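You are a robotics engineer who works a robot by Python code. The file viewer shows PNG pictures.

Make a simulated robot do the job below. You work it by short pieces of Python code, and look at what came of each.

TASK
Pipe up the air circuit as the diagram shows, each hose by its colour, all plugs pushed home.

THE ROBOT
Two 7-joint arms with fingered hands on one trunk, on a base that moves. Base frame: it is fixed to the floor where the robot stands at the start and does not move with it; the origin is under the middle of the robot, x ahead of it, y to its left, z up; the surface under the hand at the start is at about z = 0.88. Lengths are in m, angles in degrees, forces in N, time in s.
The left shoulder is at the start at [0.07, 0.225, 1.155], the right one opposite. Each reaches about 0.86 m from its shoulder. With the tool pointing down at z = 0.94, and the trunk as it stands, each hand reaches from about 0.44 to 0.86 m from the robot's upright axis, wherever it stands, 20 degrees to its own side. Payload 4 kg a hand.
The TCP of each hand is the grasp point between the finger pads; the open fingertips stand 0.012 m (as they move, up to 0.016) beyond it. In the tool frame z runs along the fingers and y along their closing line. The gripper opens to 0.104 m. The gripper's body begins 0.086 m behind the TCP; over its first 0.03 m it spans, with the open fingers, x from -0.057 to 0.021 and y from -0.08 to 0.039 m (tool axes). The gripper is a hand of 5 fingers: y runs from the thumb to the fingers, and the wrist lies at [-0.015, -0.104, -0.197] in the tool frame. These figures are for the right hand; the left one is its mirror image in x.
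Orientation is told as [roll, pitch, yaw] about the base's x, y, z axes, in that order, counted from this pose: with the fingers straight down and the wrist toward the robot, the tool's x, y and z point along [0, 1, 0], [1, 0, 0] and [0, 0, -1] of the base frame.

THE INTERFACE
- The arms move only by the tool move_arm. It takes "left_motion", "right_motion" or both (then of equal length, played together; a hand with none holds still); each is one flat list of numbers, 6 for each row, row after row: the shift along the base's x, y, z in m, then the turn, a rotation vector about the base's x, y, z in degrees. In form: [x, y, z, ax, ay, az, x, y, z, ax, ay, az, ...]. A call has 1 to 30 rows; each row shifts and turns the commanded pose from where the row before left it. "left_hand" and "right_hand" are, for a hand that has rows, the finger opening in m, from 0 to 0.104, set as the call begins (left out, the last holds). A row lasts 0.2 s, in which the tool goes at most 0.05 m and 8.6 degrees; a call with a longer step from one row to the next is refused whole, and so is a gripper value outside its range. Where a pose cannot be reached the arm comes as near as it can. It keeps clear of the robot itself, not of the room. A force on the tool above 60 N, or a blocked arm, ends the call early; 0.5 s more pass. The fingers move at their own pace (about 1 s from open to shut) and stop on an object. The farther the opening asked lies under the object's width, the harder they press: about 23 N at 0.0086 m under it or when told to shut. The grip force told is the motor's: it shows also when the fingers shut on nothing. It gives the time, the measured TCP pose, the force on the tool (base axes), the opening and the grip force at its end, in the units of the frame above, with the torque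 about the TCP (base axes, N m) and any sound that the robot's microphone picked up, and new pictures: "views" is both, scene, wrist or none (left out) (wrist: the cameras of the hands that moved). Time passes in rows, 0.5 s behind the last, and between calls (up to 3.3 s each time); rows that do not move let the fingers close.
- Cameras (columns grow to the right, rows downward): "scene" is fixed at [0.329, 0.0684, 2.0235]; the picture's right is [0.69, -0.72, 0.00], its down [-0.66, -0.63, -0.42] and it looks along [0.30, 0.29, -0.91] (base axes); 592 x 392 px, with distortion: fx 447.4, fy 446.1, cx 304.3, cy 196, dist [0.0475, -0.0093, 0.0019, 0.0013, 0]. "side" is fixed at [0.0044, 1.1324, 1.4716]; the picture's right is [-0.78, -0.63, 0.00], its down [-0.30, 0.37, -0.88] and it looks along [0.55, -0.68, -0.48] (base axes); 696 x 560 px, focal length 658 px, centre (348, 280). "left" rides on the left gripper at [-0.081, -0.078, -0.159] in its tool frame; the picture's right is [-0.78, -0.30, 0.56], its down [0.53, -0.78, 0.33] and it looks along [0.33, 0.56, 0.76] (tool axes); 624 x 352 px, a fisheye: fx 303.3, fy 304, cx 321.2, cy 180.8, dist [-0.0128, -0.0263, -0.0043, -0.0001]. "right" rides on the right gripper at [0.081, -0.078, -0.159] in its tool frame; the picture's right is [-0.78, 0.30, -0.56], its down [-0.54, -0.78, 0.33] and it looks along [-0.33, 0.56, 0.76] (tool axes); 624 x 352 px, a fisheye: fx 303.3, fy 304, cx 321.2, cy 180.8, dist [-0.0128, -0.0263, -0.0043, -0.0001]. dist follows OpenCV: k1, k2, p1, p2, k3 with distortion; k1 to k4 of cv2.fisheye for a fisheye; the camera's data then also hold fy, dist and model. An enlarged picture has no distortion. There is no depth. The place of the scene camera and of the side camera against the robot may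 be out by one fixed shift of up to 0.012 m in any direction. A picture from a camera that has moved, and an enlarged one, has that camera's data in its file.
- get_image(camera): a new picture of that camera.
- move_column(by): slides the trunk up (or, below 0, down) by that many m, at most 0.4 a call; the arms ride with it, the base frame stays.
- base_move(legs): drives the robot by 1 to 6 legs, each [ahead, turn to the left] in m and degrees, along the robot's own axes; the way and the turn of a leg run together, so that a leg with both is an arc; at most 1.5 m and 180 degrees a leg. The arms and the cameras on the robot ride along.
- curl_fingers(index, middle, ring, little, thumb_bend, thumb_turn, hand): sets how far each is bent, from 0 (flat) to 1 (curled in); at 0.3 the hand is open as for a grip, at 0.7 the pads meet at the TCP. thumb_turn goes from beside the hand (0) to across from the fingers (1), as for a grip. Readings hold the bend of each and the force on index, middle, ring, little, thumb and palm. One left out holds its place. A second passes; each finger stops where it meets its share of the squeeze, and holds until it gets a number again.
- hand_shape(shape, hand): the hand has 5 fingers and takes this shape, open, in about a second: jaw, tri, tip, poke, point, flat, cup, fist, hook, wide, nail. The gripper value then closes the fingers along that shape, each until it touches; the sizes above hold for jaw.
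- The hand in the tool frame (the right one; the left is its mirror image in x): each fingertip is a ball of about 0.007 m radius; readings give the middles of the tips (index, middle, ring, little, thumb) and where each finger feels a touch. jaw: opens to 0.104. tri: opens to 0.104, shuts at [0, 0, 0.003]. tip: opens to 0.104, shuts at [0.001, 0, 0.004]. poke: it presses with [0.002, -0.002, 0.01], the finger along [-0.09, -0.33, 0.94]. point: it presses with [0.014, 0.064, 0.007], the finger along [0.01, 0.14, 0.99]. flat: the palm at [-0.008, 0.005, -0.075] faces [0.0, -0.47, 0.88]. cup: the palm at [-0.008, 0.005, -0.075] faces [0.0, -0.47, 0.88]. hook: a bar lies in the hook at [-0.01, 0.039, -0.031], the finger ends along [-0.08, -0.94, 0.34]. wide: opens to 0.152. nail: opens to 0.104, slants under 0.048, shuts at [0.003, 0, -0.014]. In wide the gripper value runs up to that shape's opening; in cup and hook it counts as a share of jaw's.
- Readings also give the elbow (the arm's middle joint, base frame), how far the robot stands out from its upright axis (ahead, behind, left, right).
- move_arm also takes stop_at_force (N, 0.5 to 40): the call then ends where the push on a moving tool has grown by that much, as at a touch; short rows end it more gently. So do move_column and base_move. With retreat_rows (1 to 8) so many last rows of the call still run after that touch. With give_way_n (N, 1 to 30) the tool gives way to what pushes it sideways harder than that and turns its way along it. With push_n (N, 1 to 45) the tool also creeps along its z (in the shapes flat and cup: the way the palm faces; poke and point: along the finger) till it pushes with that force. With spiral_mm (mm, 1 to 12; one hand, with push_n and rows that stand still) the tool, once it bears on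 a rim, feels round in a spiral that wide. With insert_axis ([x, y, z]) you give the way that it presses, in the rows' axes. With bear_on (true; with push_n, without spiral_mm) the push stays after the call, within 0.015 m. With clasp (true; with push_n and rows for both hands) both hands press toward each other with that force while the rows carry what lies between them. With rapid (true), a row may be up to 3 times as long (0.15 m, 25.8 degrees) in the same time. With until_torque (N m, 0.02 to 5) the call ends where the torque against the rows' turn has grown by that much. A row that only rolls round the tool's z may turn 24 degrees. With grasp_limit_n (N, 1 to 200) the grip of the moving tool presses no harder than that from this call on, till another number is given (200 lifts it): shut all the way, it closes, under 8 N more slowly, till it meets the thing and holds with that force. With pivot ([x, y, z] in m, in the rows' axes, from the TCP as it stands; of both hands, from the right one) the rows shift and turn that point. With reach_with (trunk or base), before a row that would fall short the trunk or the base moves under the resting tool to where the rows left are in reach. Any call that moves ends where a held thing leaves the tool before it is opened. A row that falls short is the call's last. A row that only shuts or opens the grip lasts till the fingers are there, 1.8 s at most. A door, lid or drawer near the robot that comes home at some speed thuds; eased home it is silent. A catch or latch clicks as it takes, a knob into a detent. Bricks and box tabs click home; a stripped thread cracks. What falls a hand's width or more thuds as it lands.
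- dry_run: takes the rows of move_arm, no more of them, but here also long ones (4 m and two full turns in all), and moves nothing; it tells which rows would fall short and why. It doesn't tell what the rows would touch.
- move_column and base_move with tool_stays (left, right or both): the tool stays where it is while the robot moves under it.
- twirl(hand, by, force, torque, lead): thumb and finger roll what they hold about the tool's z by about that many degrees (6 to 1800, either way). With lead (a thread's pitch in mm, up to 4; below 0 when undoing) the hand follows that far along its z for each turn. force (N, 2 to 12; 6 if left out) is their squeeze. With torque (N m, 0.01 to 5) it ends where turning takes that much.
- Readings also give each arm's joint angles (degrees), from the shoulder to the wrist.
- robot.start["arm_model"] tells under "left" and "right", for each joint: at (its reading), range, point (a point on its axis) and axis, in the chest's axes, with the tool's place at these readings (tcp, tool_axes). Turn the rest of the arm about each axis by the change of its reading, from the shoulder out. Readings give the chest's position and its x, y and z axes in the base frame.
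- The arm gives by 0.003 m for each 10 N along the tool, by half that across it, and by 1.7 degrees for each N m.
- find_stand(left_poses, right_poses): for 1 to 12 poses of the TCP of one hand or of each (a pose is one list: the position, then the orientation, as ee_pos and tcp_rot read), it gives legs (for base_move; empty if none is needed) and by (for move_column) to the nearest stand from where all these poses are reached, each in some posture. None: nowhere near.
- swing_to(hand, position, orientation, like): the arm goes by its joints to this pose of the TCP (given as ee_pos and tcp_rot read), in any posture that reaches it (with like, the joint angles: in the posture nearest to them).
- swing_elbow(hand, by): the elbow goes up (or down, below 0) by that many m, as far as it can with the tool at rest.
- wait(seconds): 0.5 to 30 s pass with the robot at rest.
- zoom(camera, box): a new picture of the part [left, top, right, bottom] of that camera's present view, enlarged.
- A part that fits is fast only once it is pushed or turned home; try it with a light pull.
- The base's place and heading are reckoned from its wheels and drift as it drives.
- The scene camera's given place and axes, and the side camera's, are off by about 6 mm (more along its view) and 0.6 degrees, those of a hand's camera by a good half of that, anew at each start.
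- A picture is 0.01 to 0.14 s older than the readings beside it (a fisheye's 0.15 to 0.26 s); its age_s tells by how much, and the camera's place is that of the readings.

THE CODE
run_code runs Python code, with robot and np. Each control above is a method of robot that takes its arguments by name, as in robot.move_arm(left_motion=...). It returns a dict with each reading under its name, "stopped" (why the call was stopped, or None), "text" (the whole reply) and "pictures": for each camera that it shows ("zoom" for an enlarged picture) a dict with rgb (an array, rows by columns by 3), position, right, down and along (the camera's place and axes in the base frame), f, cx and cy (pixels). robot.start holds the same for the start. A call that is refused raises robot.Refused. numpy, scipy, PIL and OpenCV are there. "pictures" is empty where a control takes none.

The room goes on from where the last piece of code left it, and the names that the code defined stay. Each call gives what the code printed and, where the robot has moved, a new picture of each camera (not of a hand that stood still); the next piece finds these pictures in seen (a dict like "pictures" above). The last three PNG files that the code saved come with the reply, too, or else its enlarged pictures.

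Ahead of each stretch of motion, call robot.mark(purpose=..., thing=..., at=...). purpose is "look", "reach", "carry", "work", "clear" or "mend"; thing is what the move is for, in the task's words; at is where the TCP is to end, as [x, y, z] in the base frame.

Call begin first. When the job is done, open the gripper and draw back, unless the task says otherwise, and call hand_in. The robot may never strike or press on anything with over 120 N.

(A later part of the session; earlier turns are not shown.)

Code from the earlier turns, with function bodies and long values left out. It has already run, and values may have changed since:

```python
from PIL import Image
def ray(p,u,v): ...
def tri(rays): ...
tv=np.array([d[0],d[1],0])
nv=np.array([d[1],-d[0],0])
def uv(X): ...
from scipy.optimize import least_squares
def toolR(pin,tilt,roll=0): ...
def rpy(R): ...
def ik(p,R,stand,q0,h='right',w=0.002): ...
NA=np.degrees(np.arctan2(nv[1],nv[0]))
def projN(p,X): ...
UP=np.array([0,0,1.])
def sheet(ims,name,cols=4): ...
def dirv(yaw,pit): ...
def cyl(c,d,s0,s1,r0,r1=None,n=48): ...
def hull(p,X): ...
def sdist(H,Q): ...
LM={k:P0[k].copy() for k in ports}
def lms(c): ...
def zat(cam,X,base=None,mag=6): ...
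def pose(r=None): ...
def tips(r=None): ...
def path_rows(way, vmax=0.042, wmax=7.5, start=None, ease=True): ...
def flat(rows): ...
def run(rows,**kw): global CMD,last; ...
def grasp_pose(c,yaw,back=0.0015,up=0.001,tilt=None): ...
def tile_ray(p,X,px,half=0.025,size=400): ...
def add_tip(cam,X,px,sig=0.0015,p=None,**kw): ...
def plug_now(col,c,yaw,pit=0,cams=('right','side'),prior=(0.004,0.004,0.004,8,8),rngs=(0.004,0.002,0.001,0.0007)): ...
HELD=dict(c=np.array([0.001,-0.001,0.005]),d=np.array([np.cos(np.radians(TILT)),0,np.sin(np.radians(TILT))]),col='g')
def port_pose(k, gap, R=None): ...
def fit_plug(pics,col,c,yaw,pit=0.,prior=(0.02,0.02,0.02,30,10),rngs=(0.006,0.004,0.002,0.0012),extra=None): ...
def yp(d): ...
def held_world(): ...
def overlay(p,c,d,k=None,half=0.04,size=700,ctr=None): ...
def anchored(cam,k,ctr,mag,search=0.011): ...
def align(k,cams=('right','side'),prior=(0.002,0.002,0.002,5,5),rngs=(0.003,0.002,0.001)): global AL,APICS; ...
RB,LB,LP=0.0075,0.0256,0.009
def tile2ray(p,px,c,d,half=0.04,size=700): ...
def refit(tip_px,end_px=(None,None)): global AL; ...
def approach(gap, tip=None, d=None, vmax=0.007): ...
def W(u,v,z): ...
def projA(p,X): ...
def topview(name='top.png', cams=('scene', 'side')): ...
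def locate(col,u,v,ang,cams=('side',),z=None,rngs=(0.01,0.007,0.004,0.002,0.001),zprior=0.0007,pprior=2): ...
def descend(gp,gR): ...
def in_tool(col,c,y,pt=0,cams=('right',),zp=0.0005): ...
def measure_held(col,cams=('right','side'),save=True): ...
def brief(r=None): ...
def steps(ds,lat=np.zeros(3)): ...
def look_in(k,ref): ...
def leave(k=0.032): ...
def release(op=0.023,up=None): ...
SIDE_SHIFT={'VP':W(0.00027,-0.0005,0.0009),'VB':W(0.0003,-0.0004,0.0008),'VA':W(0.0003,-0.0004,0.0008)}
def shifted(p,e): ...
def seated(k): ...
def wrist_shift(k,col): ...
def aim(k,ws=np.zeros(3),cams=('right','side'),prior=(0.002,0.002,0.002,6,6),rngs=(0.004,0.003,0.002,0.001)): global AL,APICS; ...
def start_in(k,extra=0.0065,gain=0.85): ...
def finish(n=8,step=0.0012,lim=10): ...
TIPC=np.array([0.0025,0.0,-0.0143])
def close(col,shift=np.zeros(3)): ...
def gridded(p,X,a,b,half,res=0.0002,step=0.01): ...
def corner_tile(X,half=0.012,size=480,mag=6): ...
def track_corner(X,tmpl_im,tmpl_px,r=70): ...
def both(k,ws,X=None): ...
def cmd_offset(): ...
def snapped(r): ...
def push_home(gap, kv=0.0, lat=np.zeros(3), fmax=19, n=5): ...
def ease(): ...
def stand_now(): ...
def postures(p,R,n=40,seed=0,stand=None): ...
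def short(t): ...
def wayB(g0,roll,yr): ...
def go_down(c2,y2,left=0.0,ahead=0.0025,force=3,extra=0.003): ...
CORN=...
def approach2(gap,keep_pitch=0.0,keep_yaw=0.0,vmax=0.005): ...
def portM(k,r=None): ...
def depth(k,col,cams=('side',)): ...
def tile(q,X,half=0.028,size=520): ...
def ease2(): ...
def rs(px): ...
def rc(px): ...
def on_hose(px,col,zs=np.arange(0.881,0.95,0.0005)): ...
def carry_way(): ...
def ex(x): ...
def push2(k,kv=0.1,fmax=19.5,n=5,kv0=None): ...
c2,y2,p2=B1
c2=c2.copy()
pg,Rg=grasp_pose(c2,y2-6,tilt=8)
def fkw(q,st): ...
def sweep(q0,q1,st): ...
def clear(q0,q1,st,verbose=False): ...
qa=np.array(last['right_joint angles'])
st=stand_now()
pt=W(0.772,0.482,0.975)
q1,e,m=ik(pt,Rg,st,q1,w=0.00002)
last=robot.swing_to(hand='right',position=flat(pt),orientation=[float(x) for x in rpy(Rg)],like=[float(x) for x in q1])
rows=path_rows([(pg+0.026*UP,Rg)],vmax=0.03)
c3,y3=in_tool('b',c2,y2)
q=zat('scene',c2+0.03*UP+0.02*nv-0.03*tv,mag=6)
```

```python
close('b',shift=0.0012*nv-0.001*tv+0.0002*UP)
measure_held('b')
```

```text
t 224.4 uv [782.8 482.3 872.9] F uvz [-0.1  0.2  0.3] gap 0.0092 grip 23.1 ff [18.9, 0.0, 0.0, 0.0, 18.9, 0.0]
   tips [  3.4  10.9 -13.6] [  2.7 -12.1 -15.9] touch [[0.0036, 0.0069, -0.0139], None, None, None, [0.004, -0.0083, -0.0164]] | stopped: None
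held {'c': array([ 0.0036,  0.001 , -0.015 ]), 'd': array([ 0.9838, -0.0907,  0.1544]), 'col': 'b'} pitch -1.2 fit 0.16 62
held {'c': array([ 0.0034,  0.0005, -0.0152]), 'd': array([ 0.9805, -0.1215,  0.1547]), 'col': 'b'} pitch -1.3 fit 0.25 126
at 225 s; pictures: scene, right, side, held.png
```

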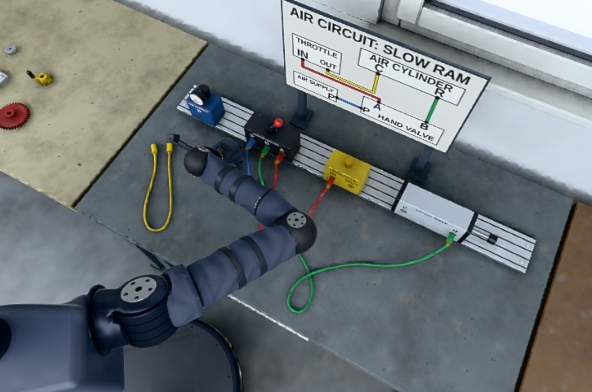

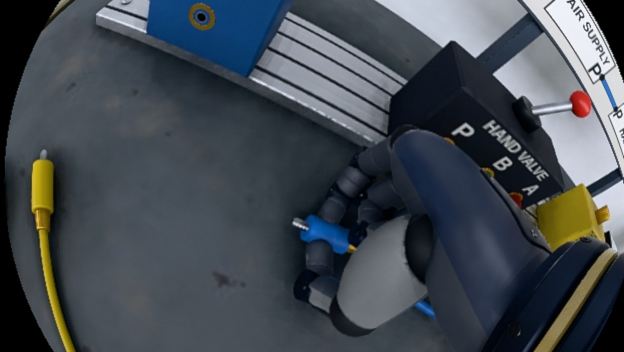

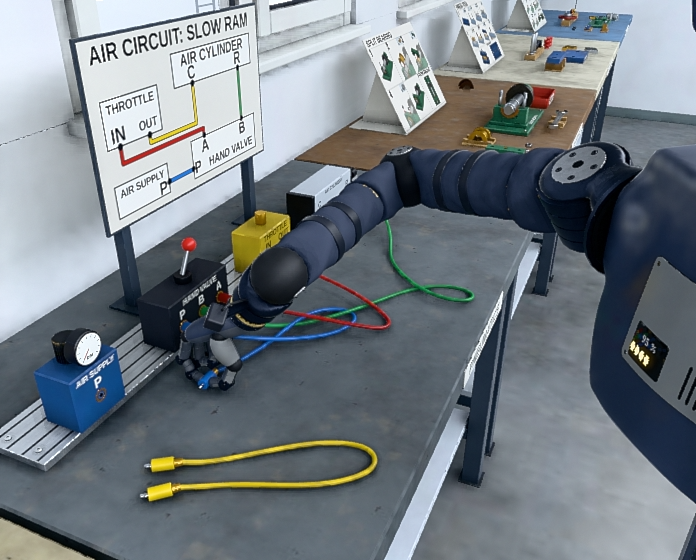

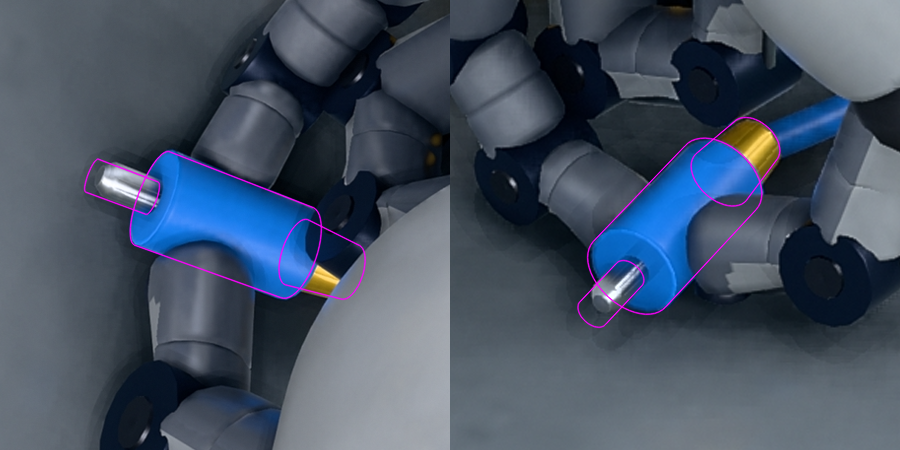

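```python
HELD['d']=np.array([0.983,-0.10,0.153]);HELD['d']/=np.linalg.norm(HELD['d']);HELD['c']=np.array([0.0034,0.0,-0.015])
p,R=pose();CMD=[p,R]
tp,tR=port_pose('SP',0.012,toolR(NA,9,18))
robot.mark(purpose='carry',thing='second plug of the blue hose, to port P of the air supply',at=flat(tp))
lift=np.array([np.r_[0.006*UP,0,0,0],np.r_[0.010*UP+0.004*tv,0,0,0]]);st_=(p+lift[:,:3].sum(0),R)
way=[(W(0.775,0.535,0.918),toolR(NA+60,9,4)),(W(0.785,0.60,0.922),toolR(NA+10,9,15)),(tp-0.012*nv+0.001*UP,tR),(tp,tR)]
rows=np.r_[lift,path_rows(way,start=st_,vmax=0.03,wmax=7.5)];s=short(robot.dry_run(right_motion=flat(np.r_[rows,[np.r_[0.032*nv,0,0,0]]]))['text']);print(len(rows),s)
if s=='OK':
    run(rows);brief();print(last['right_joint angles'])
    im1,sh1=corner_tile(CORN['SP']);im2,sh2=corner_tile(CORN['SPL']);sheet([im1,im2],'corner.png',2)
    aim('SP',np.zeros(3),prior=(0.003,0.003,0.003,4,4))
```

```text
17 OK
t 228.4 uv [824.2 608.4 912.2] F uvz [-1.  -2.2 -0.2] gap 0.009 grip 22.8 ff [20.5, 0.0, 0.0, 0.0, 19.3, 0.0]
   tips [  3.1  11.1 -13.9] [  2.7 -12.1 -15.9] touch [[0.0032, 0.0069, -0.0141], None, None, None, [0.0044, -0.0079, -0.0161]] | stopped: None
[83.4, 31.0, -85.5, 58.0, -106.8, 104.7, -15.1]
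tip-port [-14.5   0.7   0.6] yaw 2.4 pitch 0.4 fit 0.08 70 vs model [-3.1  0.9  0.7]
at 229 s; pictures: scene, right, side, corner.png, plug.png
```

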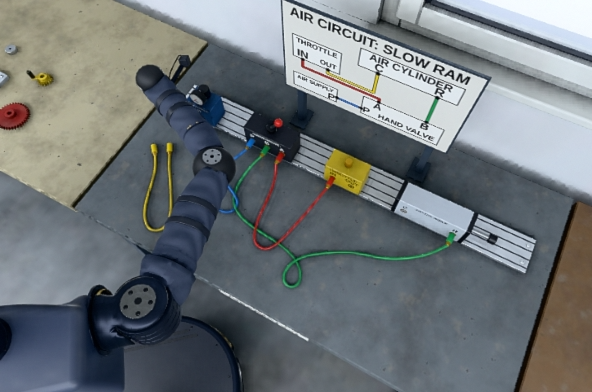

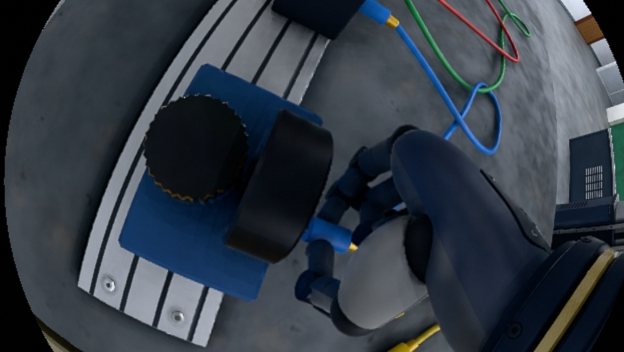

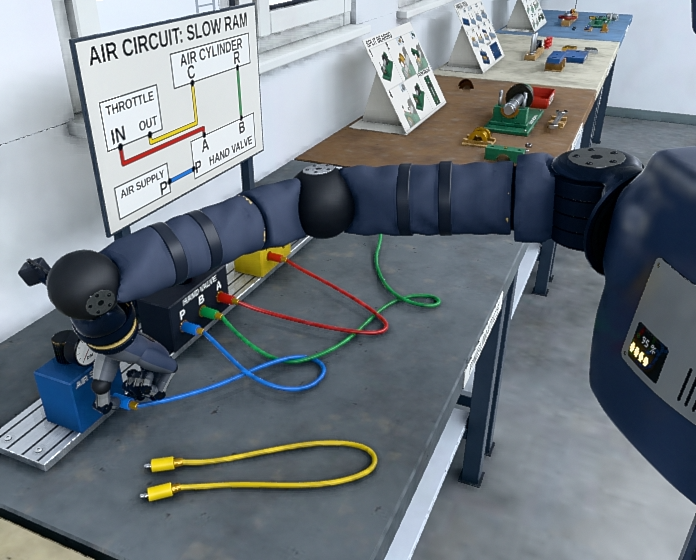

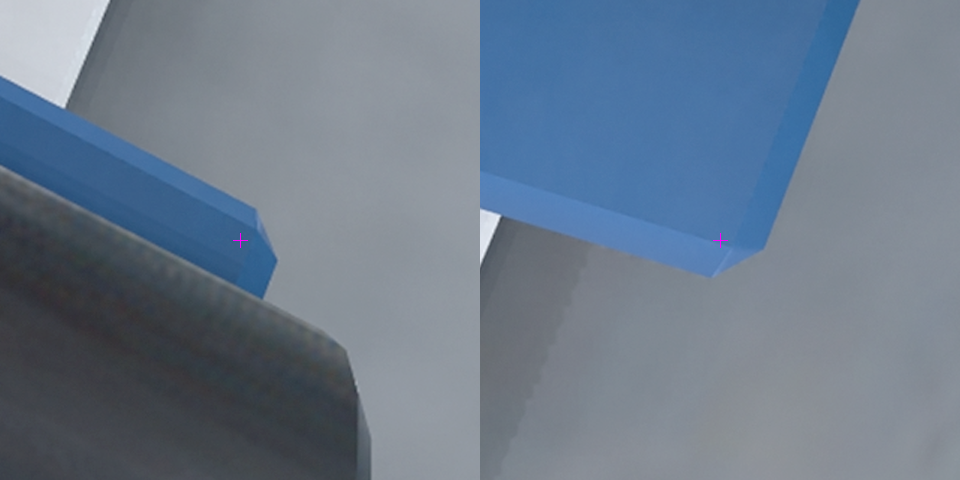

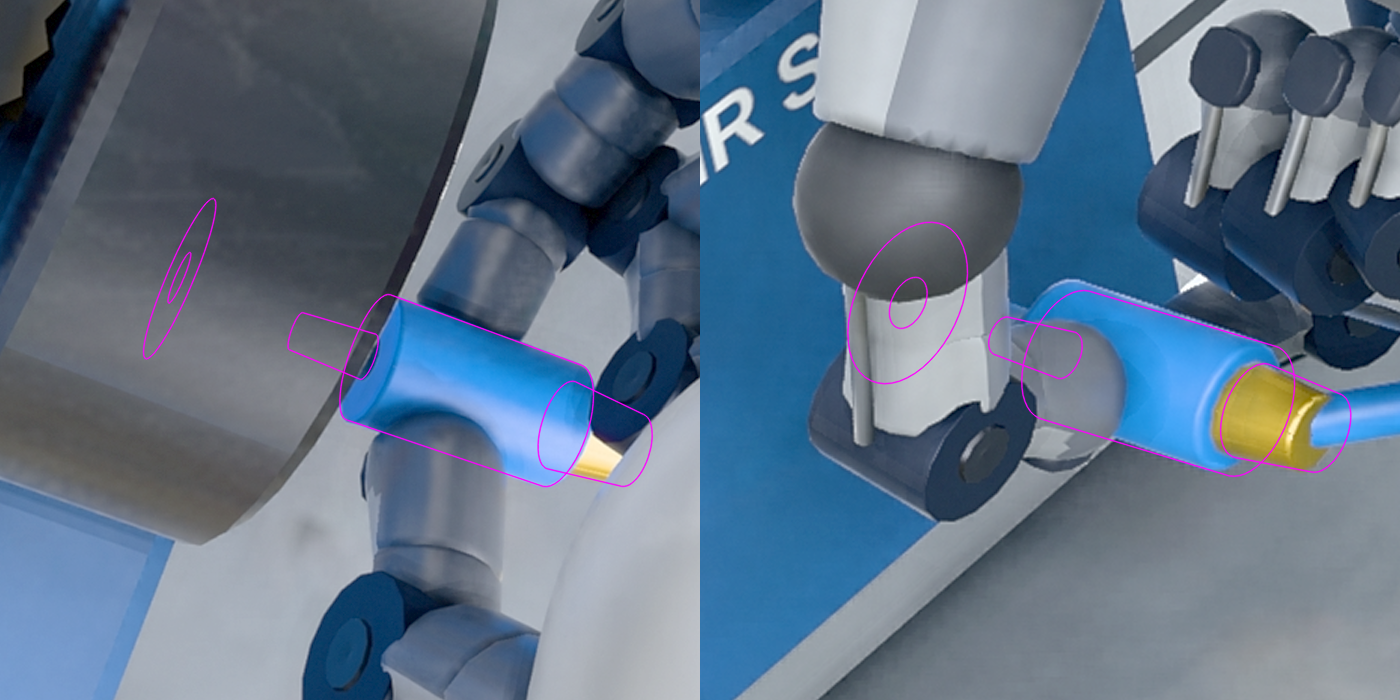

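```python
e1=sh1((238,244));e2=sh2((251,249));ws=(e1+e2)/2;TM2=(im2,(251,249))
X=W(0.85,0.605,0.97)
q=zat('side',X,mag=4);Image.fromarray((255*(q['rgb']/255.)**0.7).astype(np.uint8)).save('sd.png');QS=q
q=zat('scene',X,mag=6);Image.fromarray((255*(q['rgb']/255.)**0.7).astype(np.uint8)).save('sc.png');QC=q
q=zat('right',X,mag=1.8);Image.fromarray((255*(q['rgb']/255.)**0.6).astype(np.uint8)).save('wr.png');QW=q
```

```text
wrist shift [ 0.  -0.2  0.1]
wrist shift [ 0.7 -0.2 -0.2]
at 229 s; pictures: sd.png, sc.png, wr.png
```

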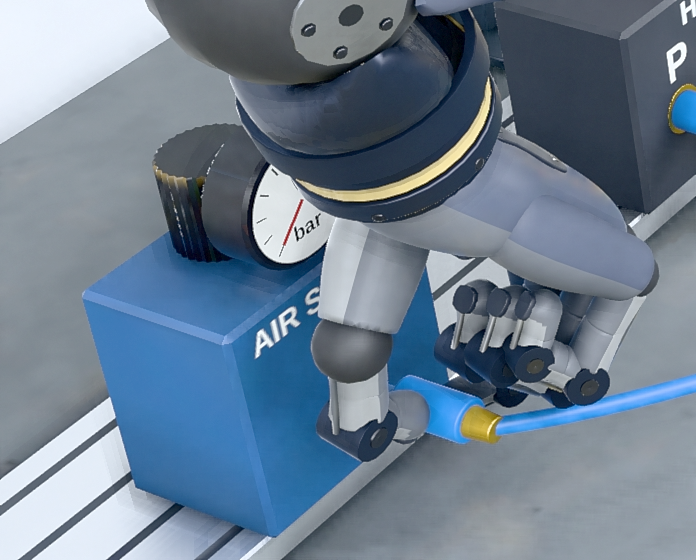

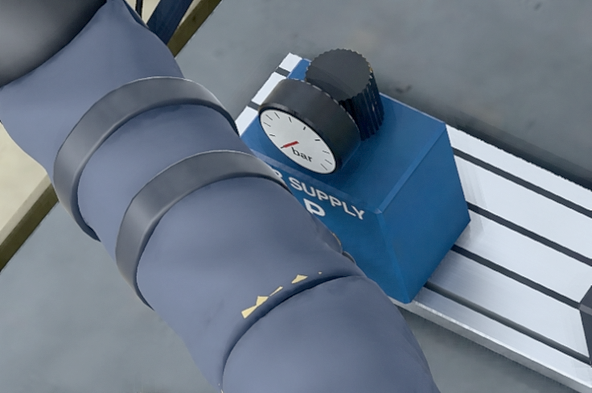

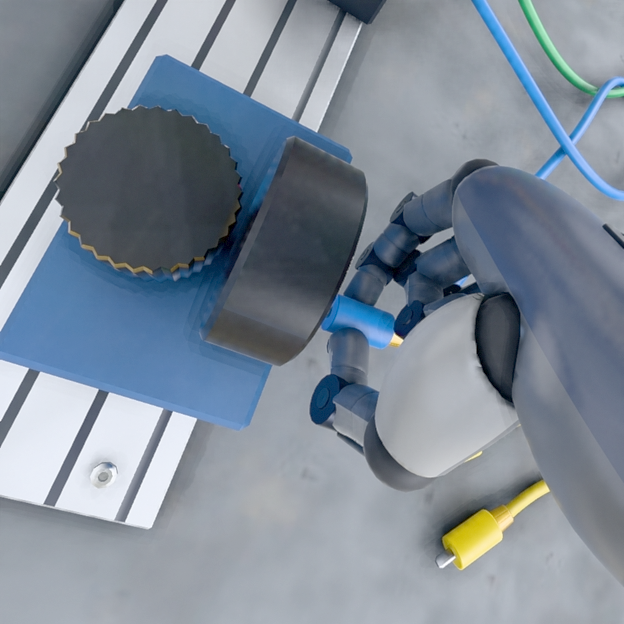

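```python
G,e=tri([ray(QS,302,202),ray(QC,297,143)]);print('gauge',np.round(uv(G),4),e)
p,R=pose()
for nm,t in [('thenar',[0.02,-0.035,-0.075]),('palm',[0.024,0.0,-0.095]),('palm2',[0.024,-0.03,-0.115]),('mcp',[0.024,0.045,-0.075])]: print(nm,np.round(uv(p+R@np.array(t)),3))
# outline points picked in the two tiles of the last aim
def fit_pts(pics,pts,c,d,c0,d0,ends=(None,None),prior=(3,3,3,4,4)):
    rays=[[tile2ray(q,px,c,d) for px in P] for q,P in zip(pics,pts)]
    E=[np.array([projN(q,o+r*0.2) for o,r in rs_]) for q,rs_ in zip(pics,rays)]
    re=[tile2ray(q,px,c,d) for q,px in zip(pics,ends) if px is not None];x0=np.r_[c0*1000,yp(d0)]
    def f(x):
        cc,dd=x[:3]/1000,dirv(*x[3:]);X=cyl(cc,dd,-LB/2,LB/2,RB)
        a=[sdist(hull(q,X),e)/(q['f']/((cc-q['position'])@q['along']))*1000/0.25 for q,e in zip(pics,E) if len(e)]
        b=[np.cross(cc-dd*(LB/2+0.010)-o,r)/0.0003 for o,r in re]
        return np.concatenate(a+b+[(x-x0)/np.array(prior)])
    s=least_squares(f,x0,diff_step=None,x_scale=1,jac='3-point',loss='soft_l1');return s.x[:3]/1000,dirv(*s.x[3:]),np.round(s.fun,1)
pics=[shifted(APICS[0],ws),APICS[1]]
cH,dH=held_world()
c8,d8,res=fit_pts(pics,[[(420,304),(500,333),(570,362),(372,432),(510,476),(540,486),(592,385)],[(370,281),(450,306),(540,335),(430,441),(490,461),(520,470)]],AL['c'],AL['d'],cH,dH,ends=(None,(610,433)))
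tip=c8+d8*(LB/2+LP);print(np.round(uv(tip-LM['SP'])*1000,1),np.array(yp(d8))-[NA,0],res,np.round(R.T@(c8-p)*1000,1),np.round(R.T@d8,3))
sheet([overlay(q,c8,d8,'SP') for q in pics],'plug.png',2)
```

```text
gauge [0.8621 0.6053 0.9966] [0.0002, 0.0002]
thenar [0.836 0.617 0.996]
palm [0.833 0.578 1.005]
palm2 [0.833 0.6   1.033]
mcp [0.832 0.541 0.972]
[-13.5   0.7   2. ] [1.6372 1.7071] [-0.2 -1.  -0.2 -1.7  0.5  0.1 -2.1 -0.1  1.   0.7  0.2  0.3  0.4  1.2  0.   1.4 -0.8  0.2  0.5  0.4  0.4] [  1.4  -1.3 -16.5] [ 0.982 -0.133  0.132]
at 229 s; pictures: plug.png
```

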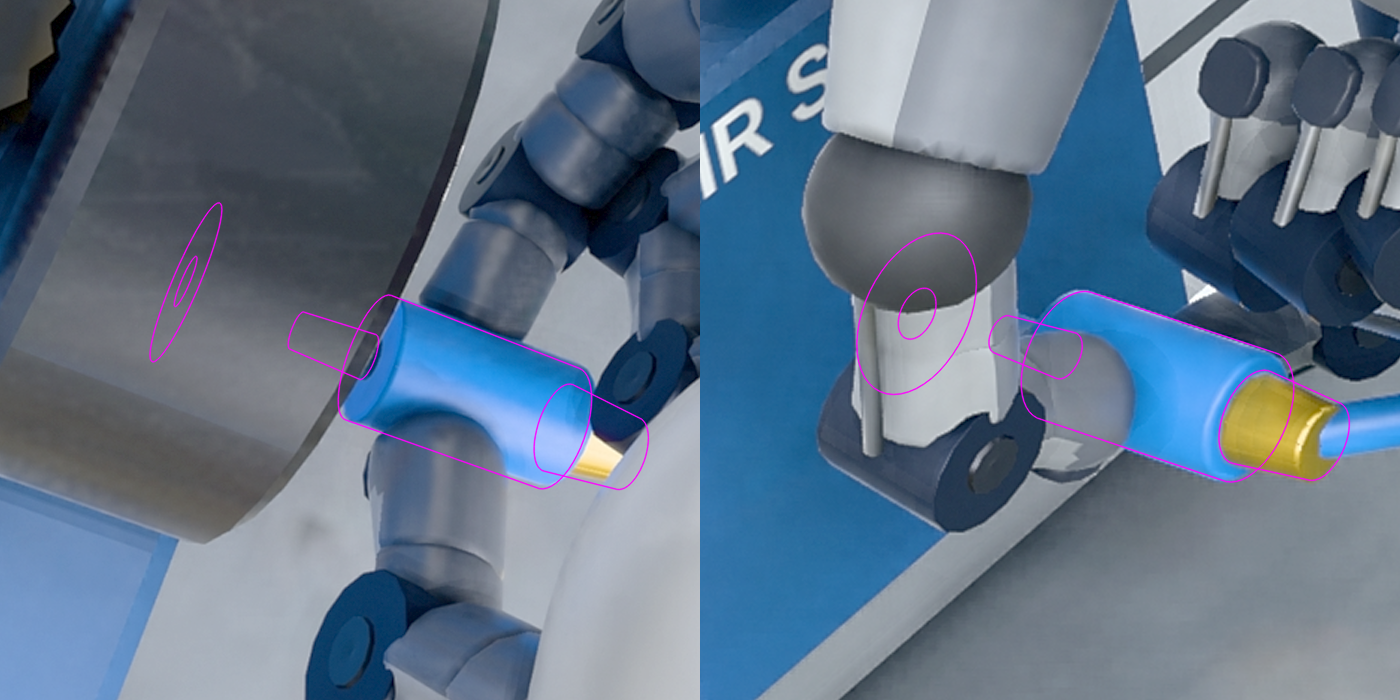

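```python
for px in [(322,295),(332,225)]:
    o,d=ray(QS,*px);print([np.round(uv(o+d*(vv-o@tv)/(d@tv)),3) for vv in (0.625,0.645)])
AL=dict(c=c8,d=d8,tip=tip,k='SP')
approach2(0.004,keep_pitch=1.2,keep_yaw=-0.5);brief()
ws=track_corner(CORN['SPL'],*TM2)+(e1-e2)/2
cH,dH=held_world()
APICS=[shifted(zat('right',cH+0.012*dH,mag=3.5),ws),shifted(zat('side',cH+0.012*dH,mag=6),SIDE_SHIFT['SP'])]
AL=dict(c=cH,d=dH,tip=cH+dH*(LB/2+LP),k='SP');print(np.round(uv(AL['tip']-LM['SP'])*1000,1))
sheet([overlay(q,cH,dH,'SP') for q in APICS],'plug.png',2)
```

```text
[array([0.839, 0.625, 0.981]), array([0.816, 0.645, 1.002])]
[array([0.829, 0.625, 1.01 ]), array([0.806, 0.645, 1.03 ])]
t 229.4 uv [833.3 610.  909.8] F uvz [-1.3 -1.6 -1.1] gap 0.0091 grip 23.1 ff [20.7, 0.0, 0.1, 0.0, 19.6, 0.0]
   tips [  3.1  11.1 -13.9] [  2.9 -12.7 -16.3] touch [[0.0032, 0.0072, -0.0145], None, None, None, [0.0047, -0.0079, -0.0161]] | stopped: None
corner match 0.98 (265, 211)
wrist shift [0.8 1.6 0.1]
[-4.5  1.3 -0.5]
at 229 s; pictures: scene, right, side, corner.png, plug.png
```

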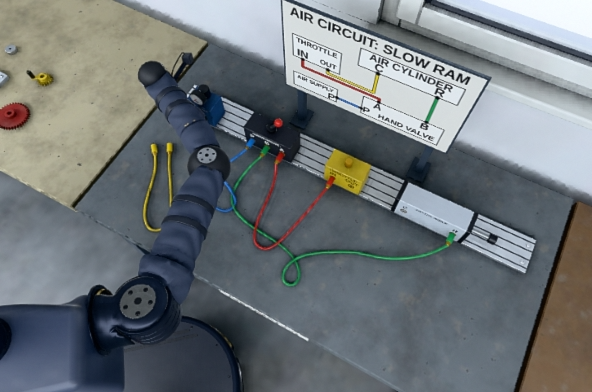

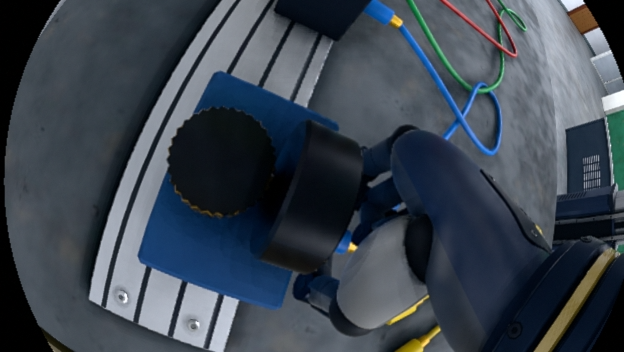

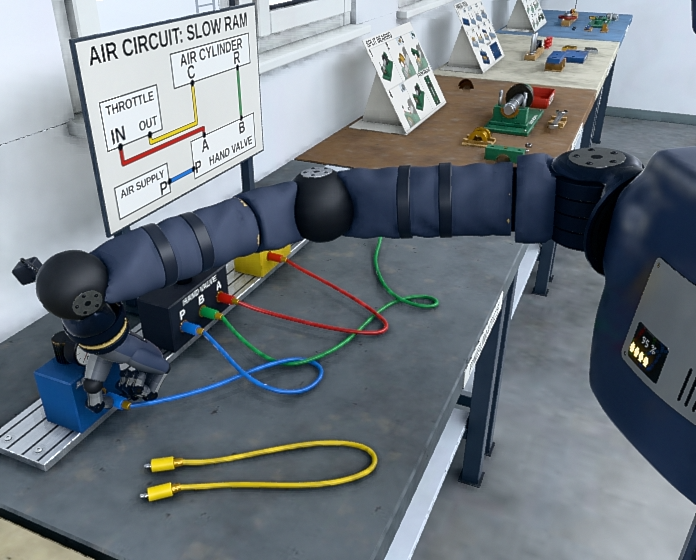

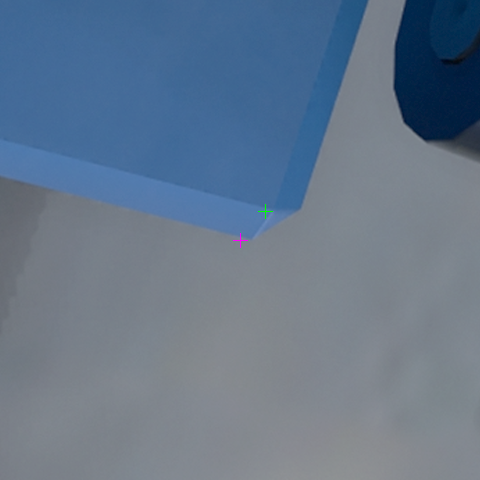

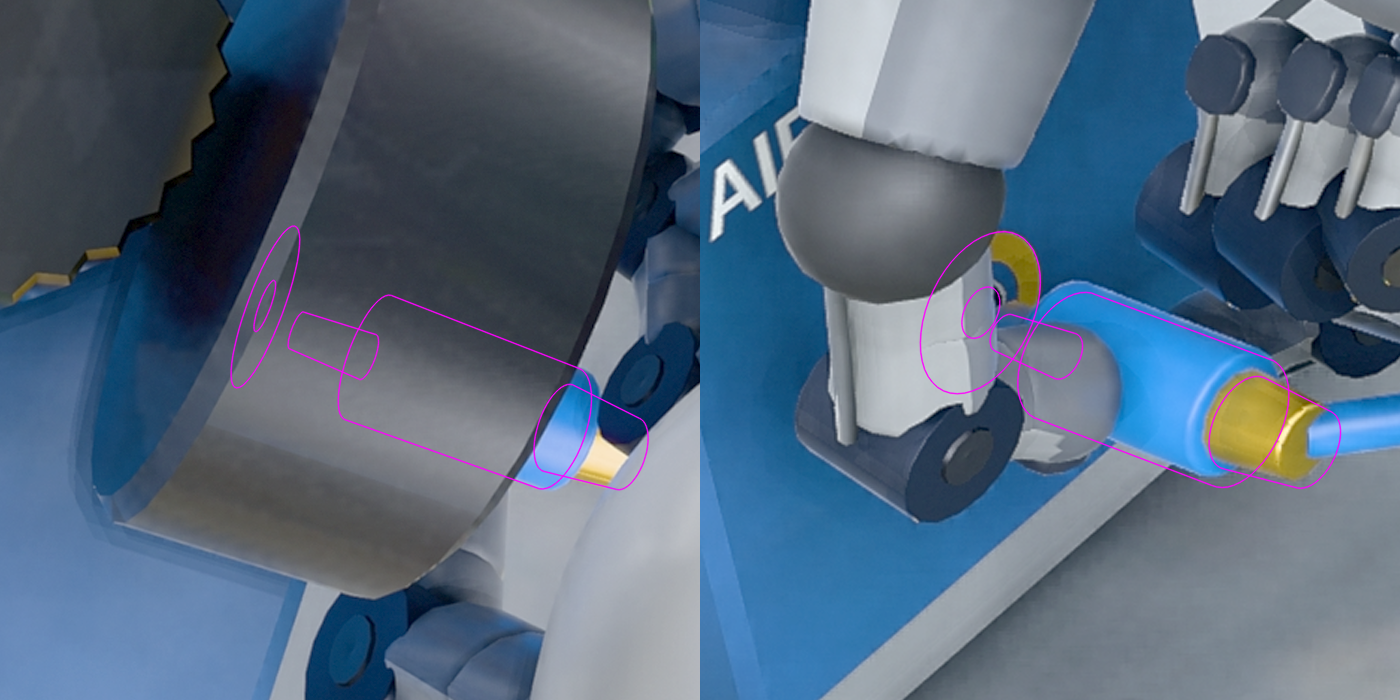

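```python
c8,d8,res=fit_pts(APICS,[[(584,368),(598,400),(577,462),(522,476),(545,483)],[(375,282),(450,305),(545,340),(420,440),(480,463),(510,473)]],AL['c'],AL['d'],cH,dH,ends=(None,(610,438)),prior=(2,2,2,1.5,3))
tip=c8+d8*(LB/2+LP);print(np.round(uv(tip-LM['SP'])*1000,1),np.array(yp(d8))-[NA,0],res)
sheet([overlay(q,c8,d8,'SP') for q in APICS],'plug.png',2)
q=zat('right',LM['SP'],mag=1.8);print(np.round(uv(q['position']-(pose()[0]+pose()[1]@np.array([0.081,-0.078,-0.159])))*1000,1),np.round(uv(CMD[0])*1000,1))
```

```text
[-4.5  0.8  0.5] [-1.232   0.9557] [ 1.  -0.8 -0.4  1.1  1.7 -0.8  0.4  0.4 -0.2 -0.3  0.2  0.4 -0.2  0.5  0.1 -0.2  0.6 -0.3 -0.2]
[-3.8 -4.  -4. ] [833.1 609.6 910.8]
at 229 s; pictures: plug.png
```

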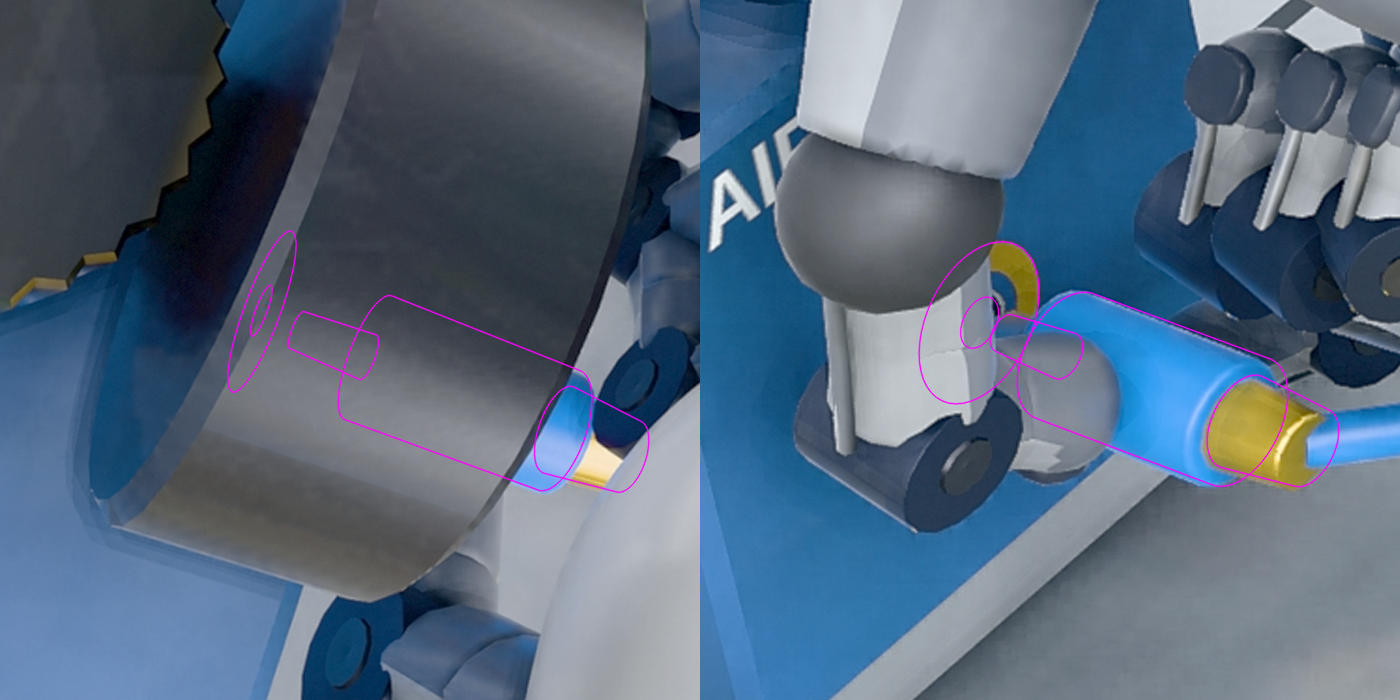

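```python
AL=dict(c=c8,d=d8,tip=tip,k='SP')
robot.mark(purpose='work',thing='blue hose plug into port P of the air supply',at=flat(pose()[0]+0.0135*nv))
ok=push2('SP',kv=0.0);print(ok)
q=shifted(zat('side',seated('SP')),SIDE_SHIFT['SP']);Image.fromarray(overlay(q,seated('SP'),nv,'SP')).save('cmp.png')
q=zat('side',W(0.85,0.605,0.97),mag=4);Image.fromarray((255*(q['rgb']/255.)**0.7).astype(np.uint8)).save('sd.png')
```

```text
t 231.3 uv [841.4 608.  909.8] F uvz [-8.8 -2.8 -0.8] gap 0.0091 grip 22.7 ff [21.4, 0.0, 0.1, 0.1, 18.4, 0.0]
   tips [  3.1  11.1 -13.9] [  2.5 -12.6 -15.8] touch [[0.0031, 0.0064, -0.0137], None, None, None, [0.0032, -0.0072, -0.0163]] | stopped: None
F [-8.8 -2.8 -0.8] M about port (u,v,z) [ 0.002 -0.004  0.032]
t 232.5 uv [843.2 609.3 909.7] F uvz [-12.2  -4.3  -1.1] gap 0.0092 grip 22.8 ff [21.5, 0.0, 0.0, 0.0, 17.3, 0.0]
   tips [  3.1  11.1 -13.9] [  1.4 -12.9 -16. ] touch [[0.0033, 0.0074, -0.0136], None, None, None, [0.0026, -0.0069, -0.0161]] | stopped: None
F [-12.2  -4.3  -1.1] M about port (u,v,z) [0.016 0.019 0.031]
t 233.9 uv [847.5 609.4 909.8] F uvz [-11.1  -3.8  -0.7] gap 0.0093 grip 22.8 ff [22.1, 0.1, 0.0, 0.0, 18.2, 0.1]
   tips [  3.1  11.1 -13.9] [  1.4 -12.9 -16. ] touch [[0.0029, 0.0083, -0.0139], None, None, None, [0.0029, -0.0076, -0.0159]] | stopped: None
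   >> heard: snap
F [-11.1  -3.8  -0.7] M about port (u,v,z) [-0.008  0.04   0.012]
True
at 234 s; pictures: scene, right, side, cmp.png, sd.png
```

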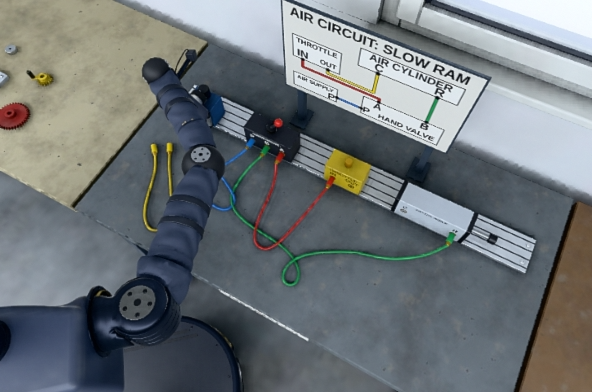

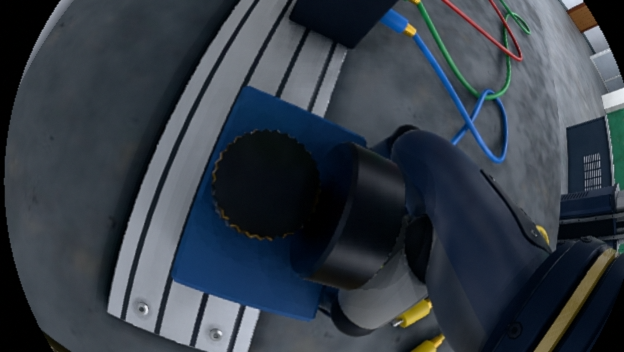

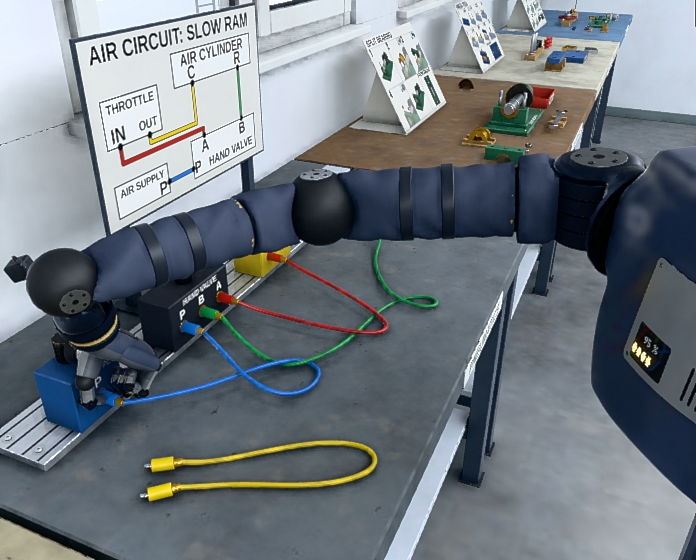

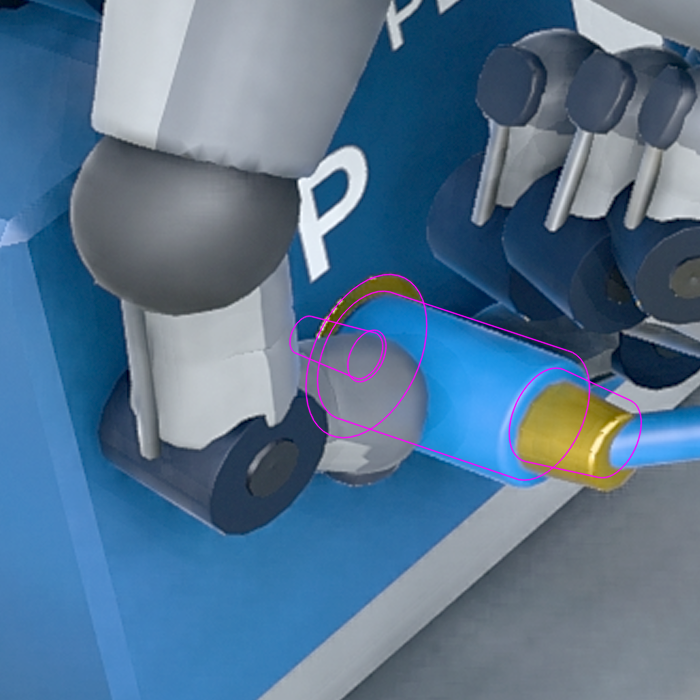

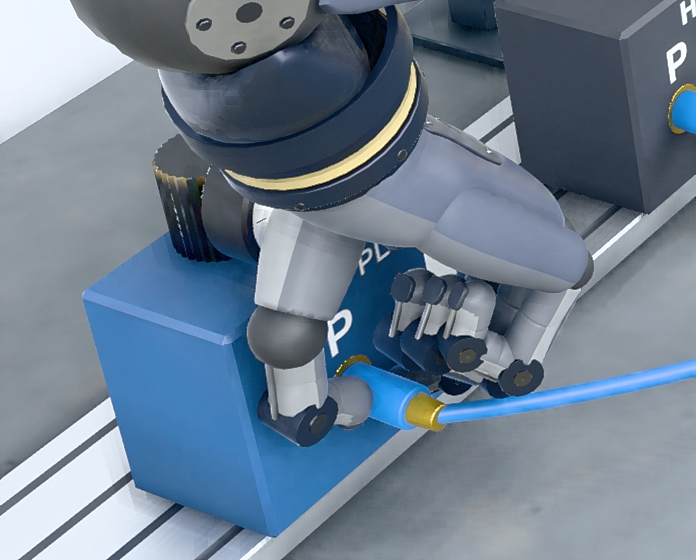

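```python
ease2();release(0.022)
q=shifted(zat('side',seated('SP')),SIDE_SHIFT['SP']);Image.fromarray(overlay(q,seated('SP'),nv,'SP')).save('cmp.png')
topview()
Y2=locate('y',0.713,0.682,42);Y1=locate('y',0.737,0.645,35)
print(last['right_joint angles'])
```

```text
t 234.5 uv [844.8 609.2 909.7] F uvz [-1.2 -0.9 -0.8] gap 0.0096 grip 22.9 ff [21.4, 0.0, 0.1, 0.0, 20.2, 0.0]
   tips [  3.1  11.1 -13.9] [  4.5 -13.2 -15.8] touch [[0.0038, 0.007, -0.0149], None, None, None, [0.004, -0.0078, -0.0167]] | stopped: None
t 235.9 uv [828.6 600.3 936.2] F uvz [ 0.3 -0.5  0.2] gap 0.0231 grip 0.1 ff [0.0, 0.0, 0.1, 0.0, 0.0, 0.1]
   tips [  2.1  19.  -14.3] [  3.5 -19.2 -15.1] touch None | stopped: None
plug uv [0.7136 0.68   0.8883] ang 42.6 pitch -0.5 fit 0.17 78
plug uv [0.7376 0.643  0.8883] ang 33.7 pitch -0.8 fit 0.15 79
[85.5, 32.1, -84.8, 58.3, -105.6, 107.5, -13.9]
at 236 s; pictures: scene, right, side, cmp.png, top.png, plug.png
```

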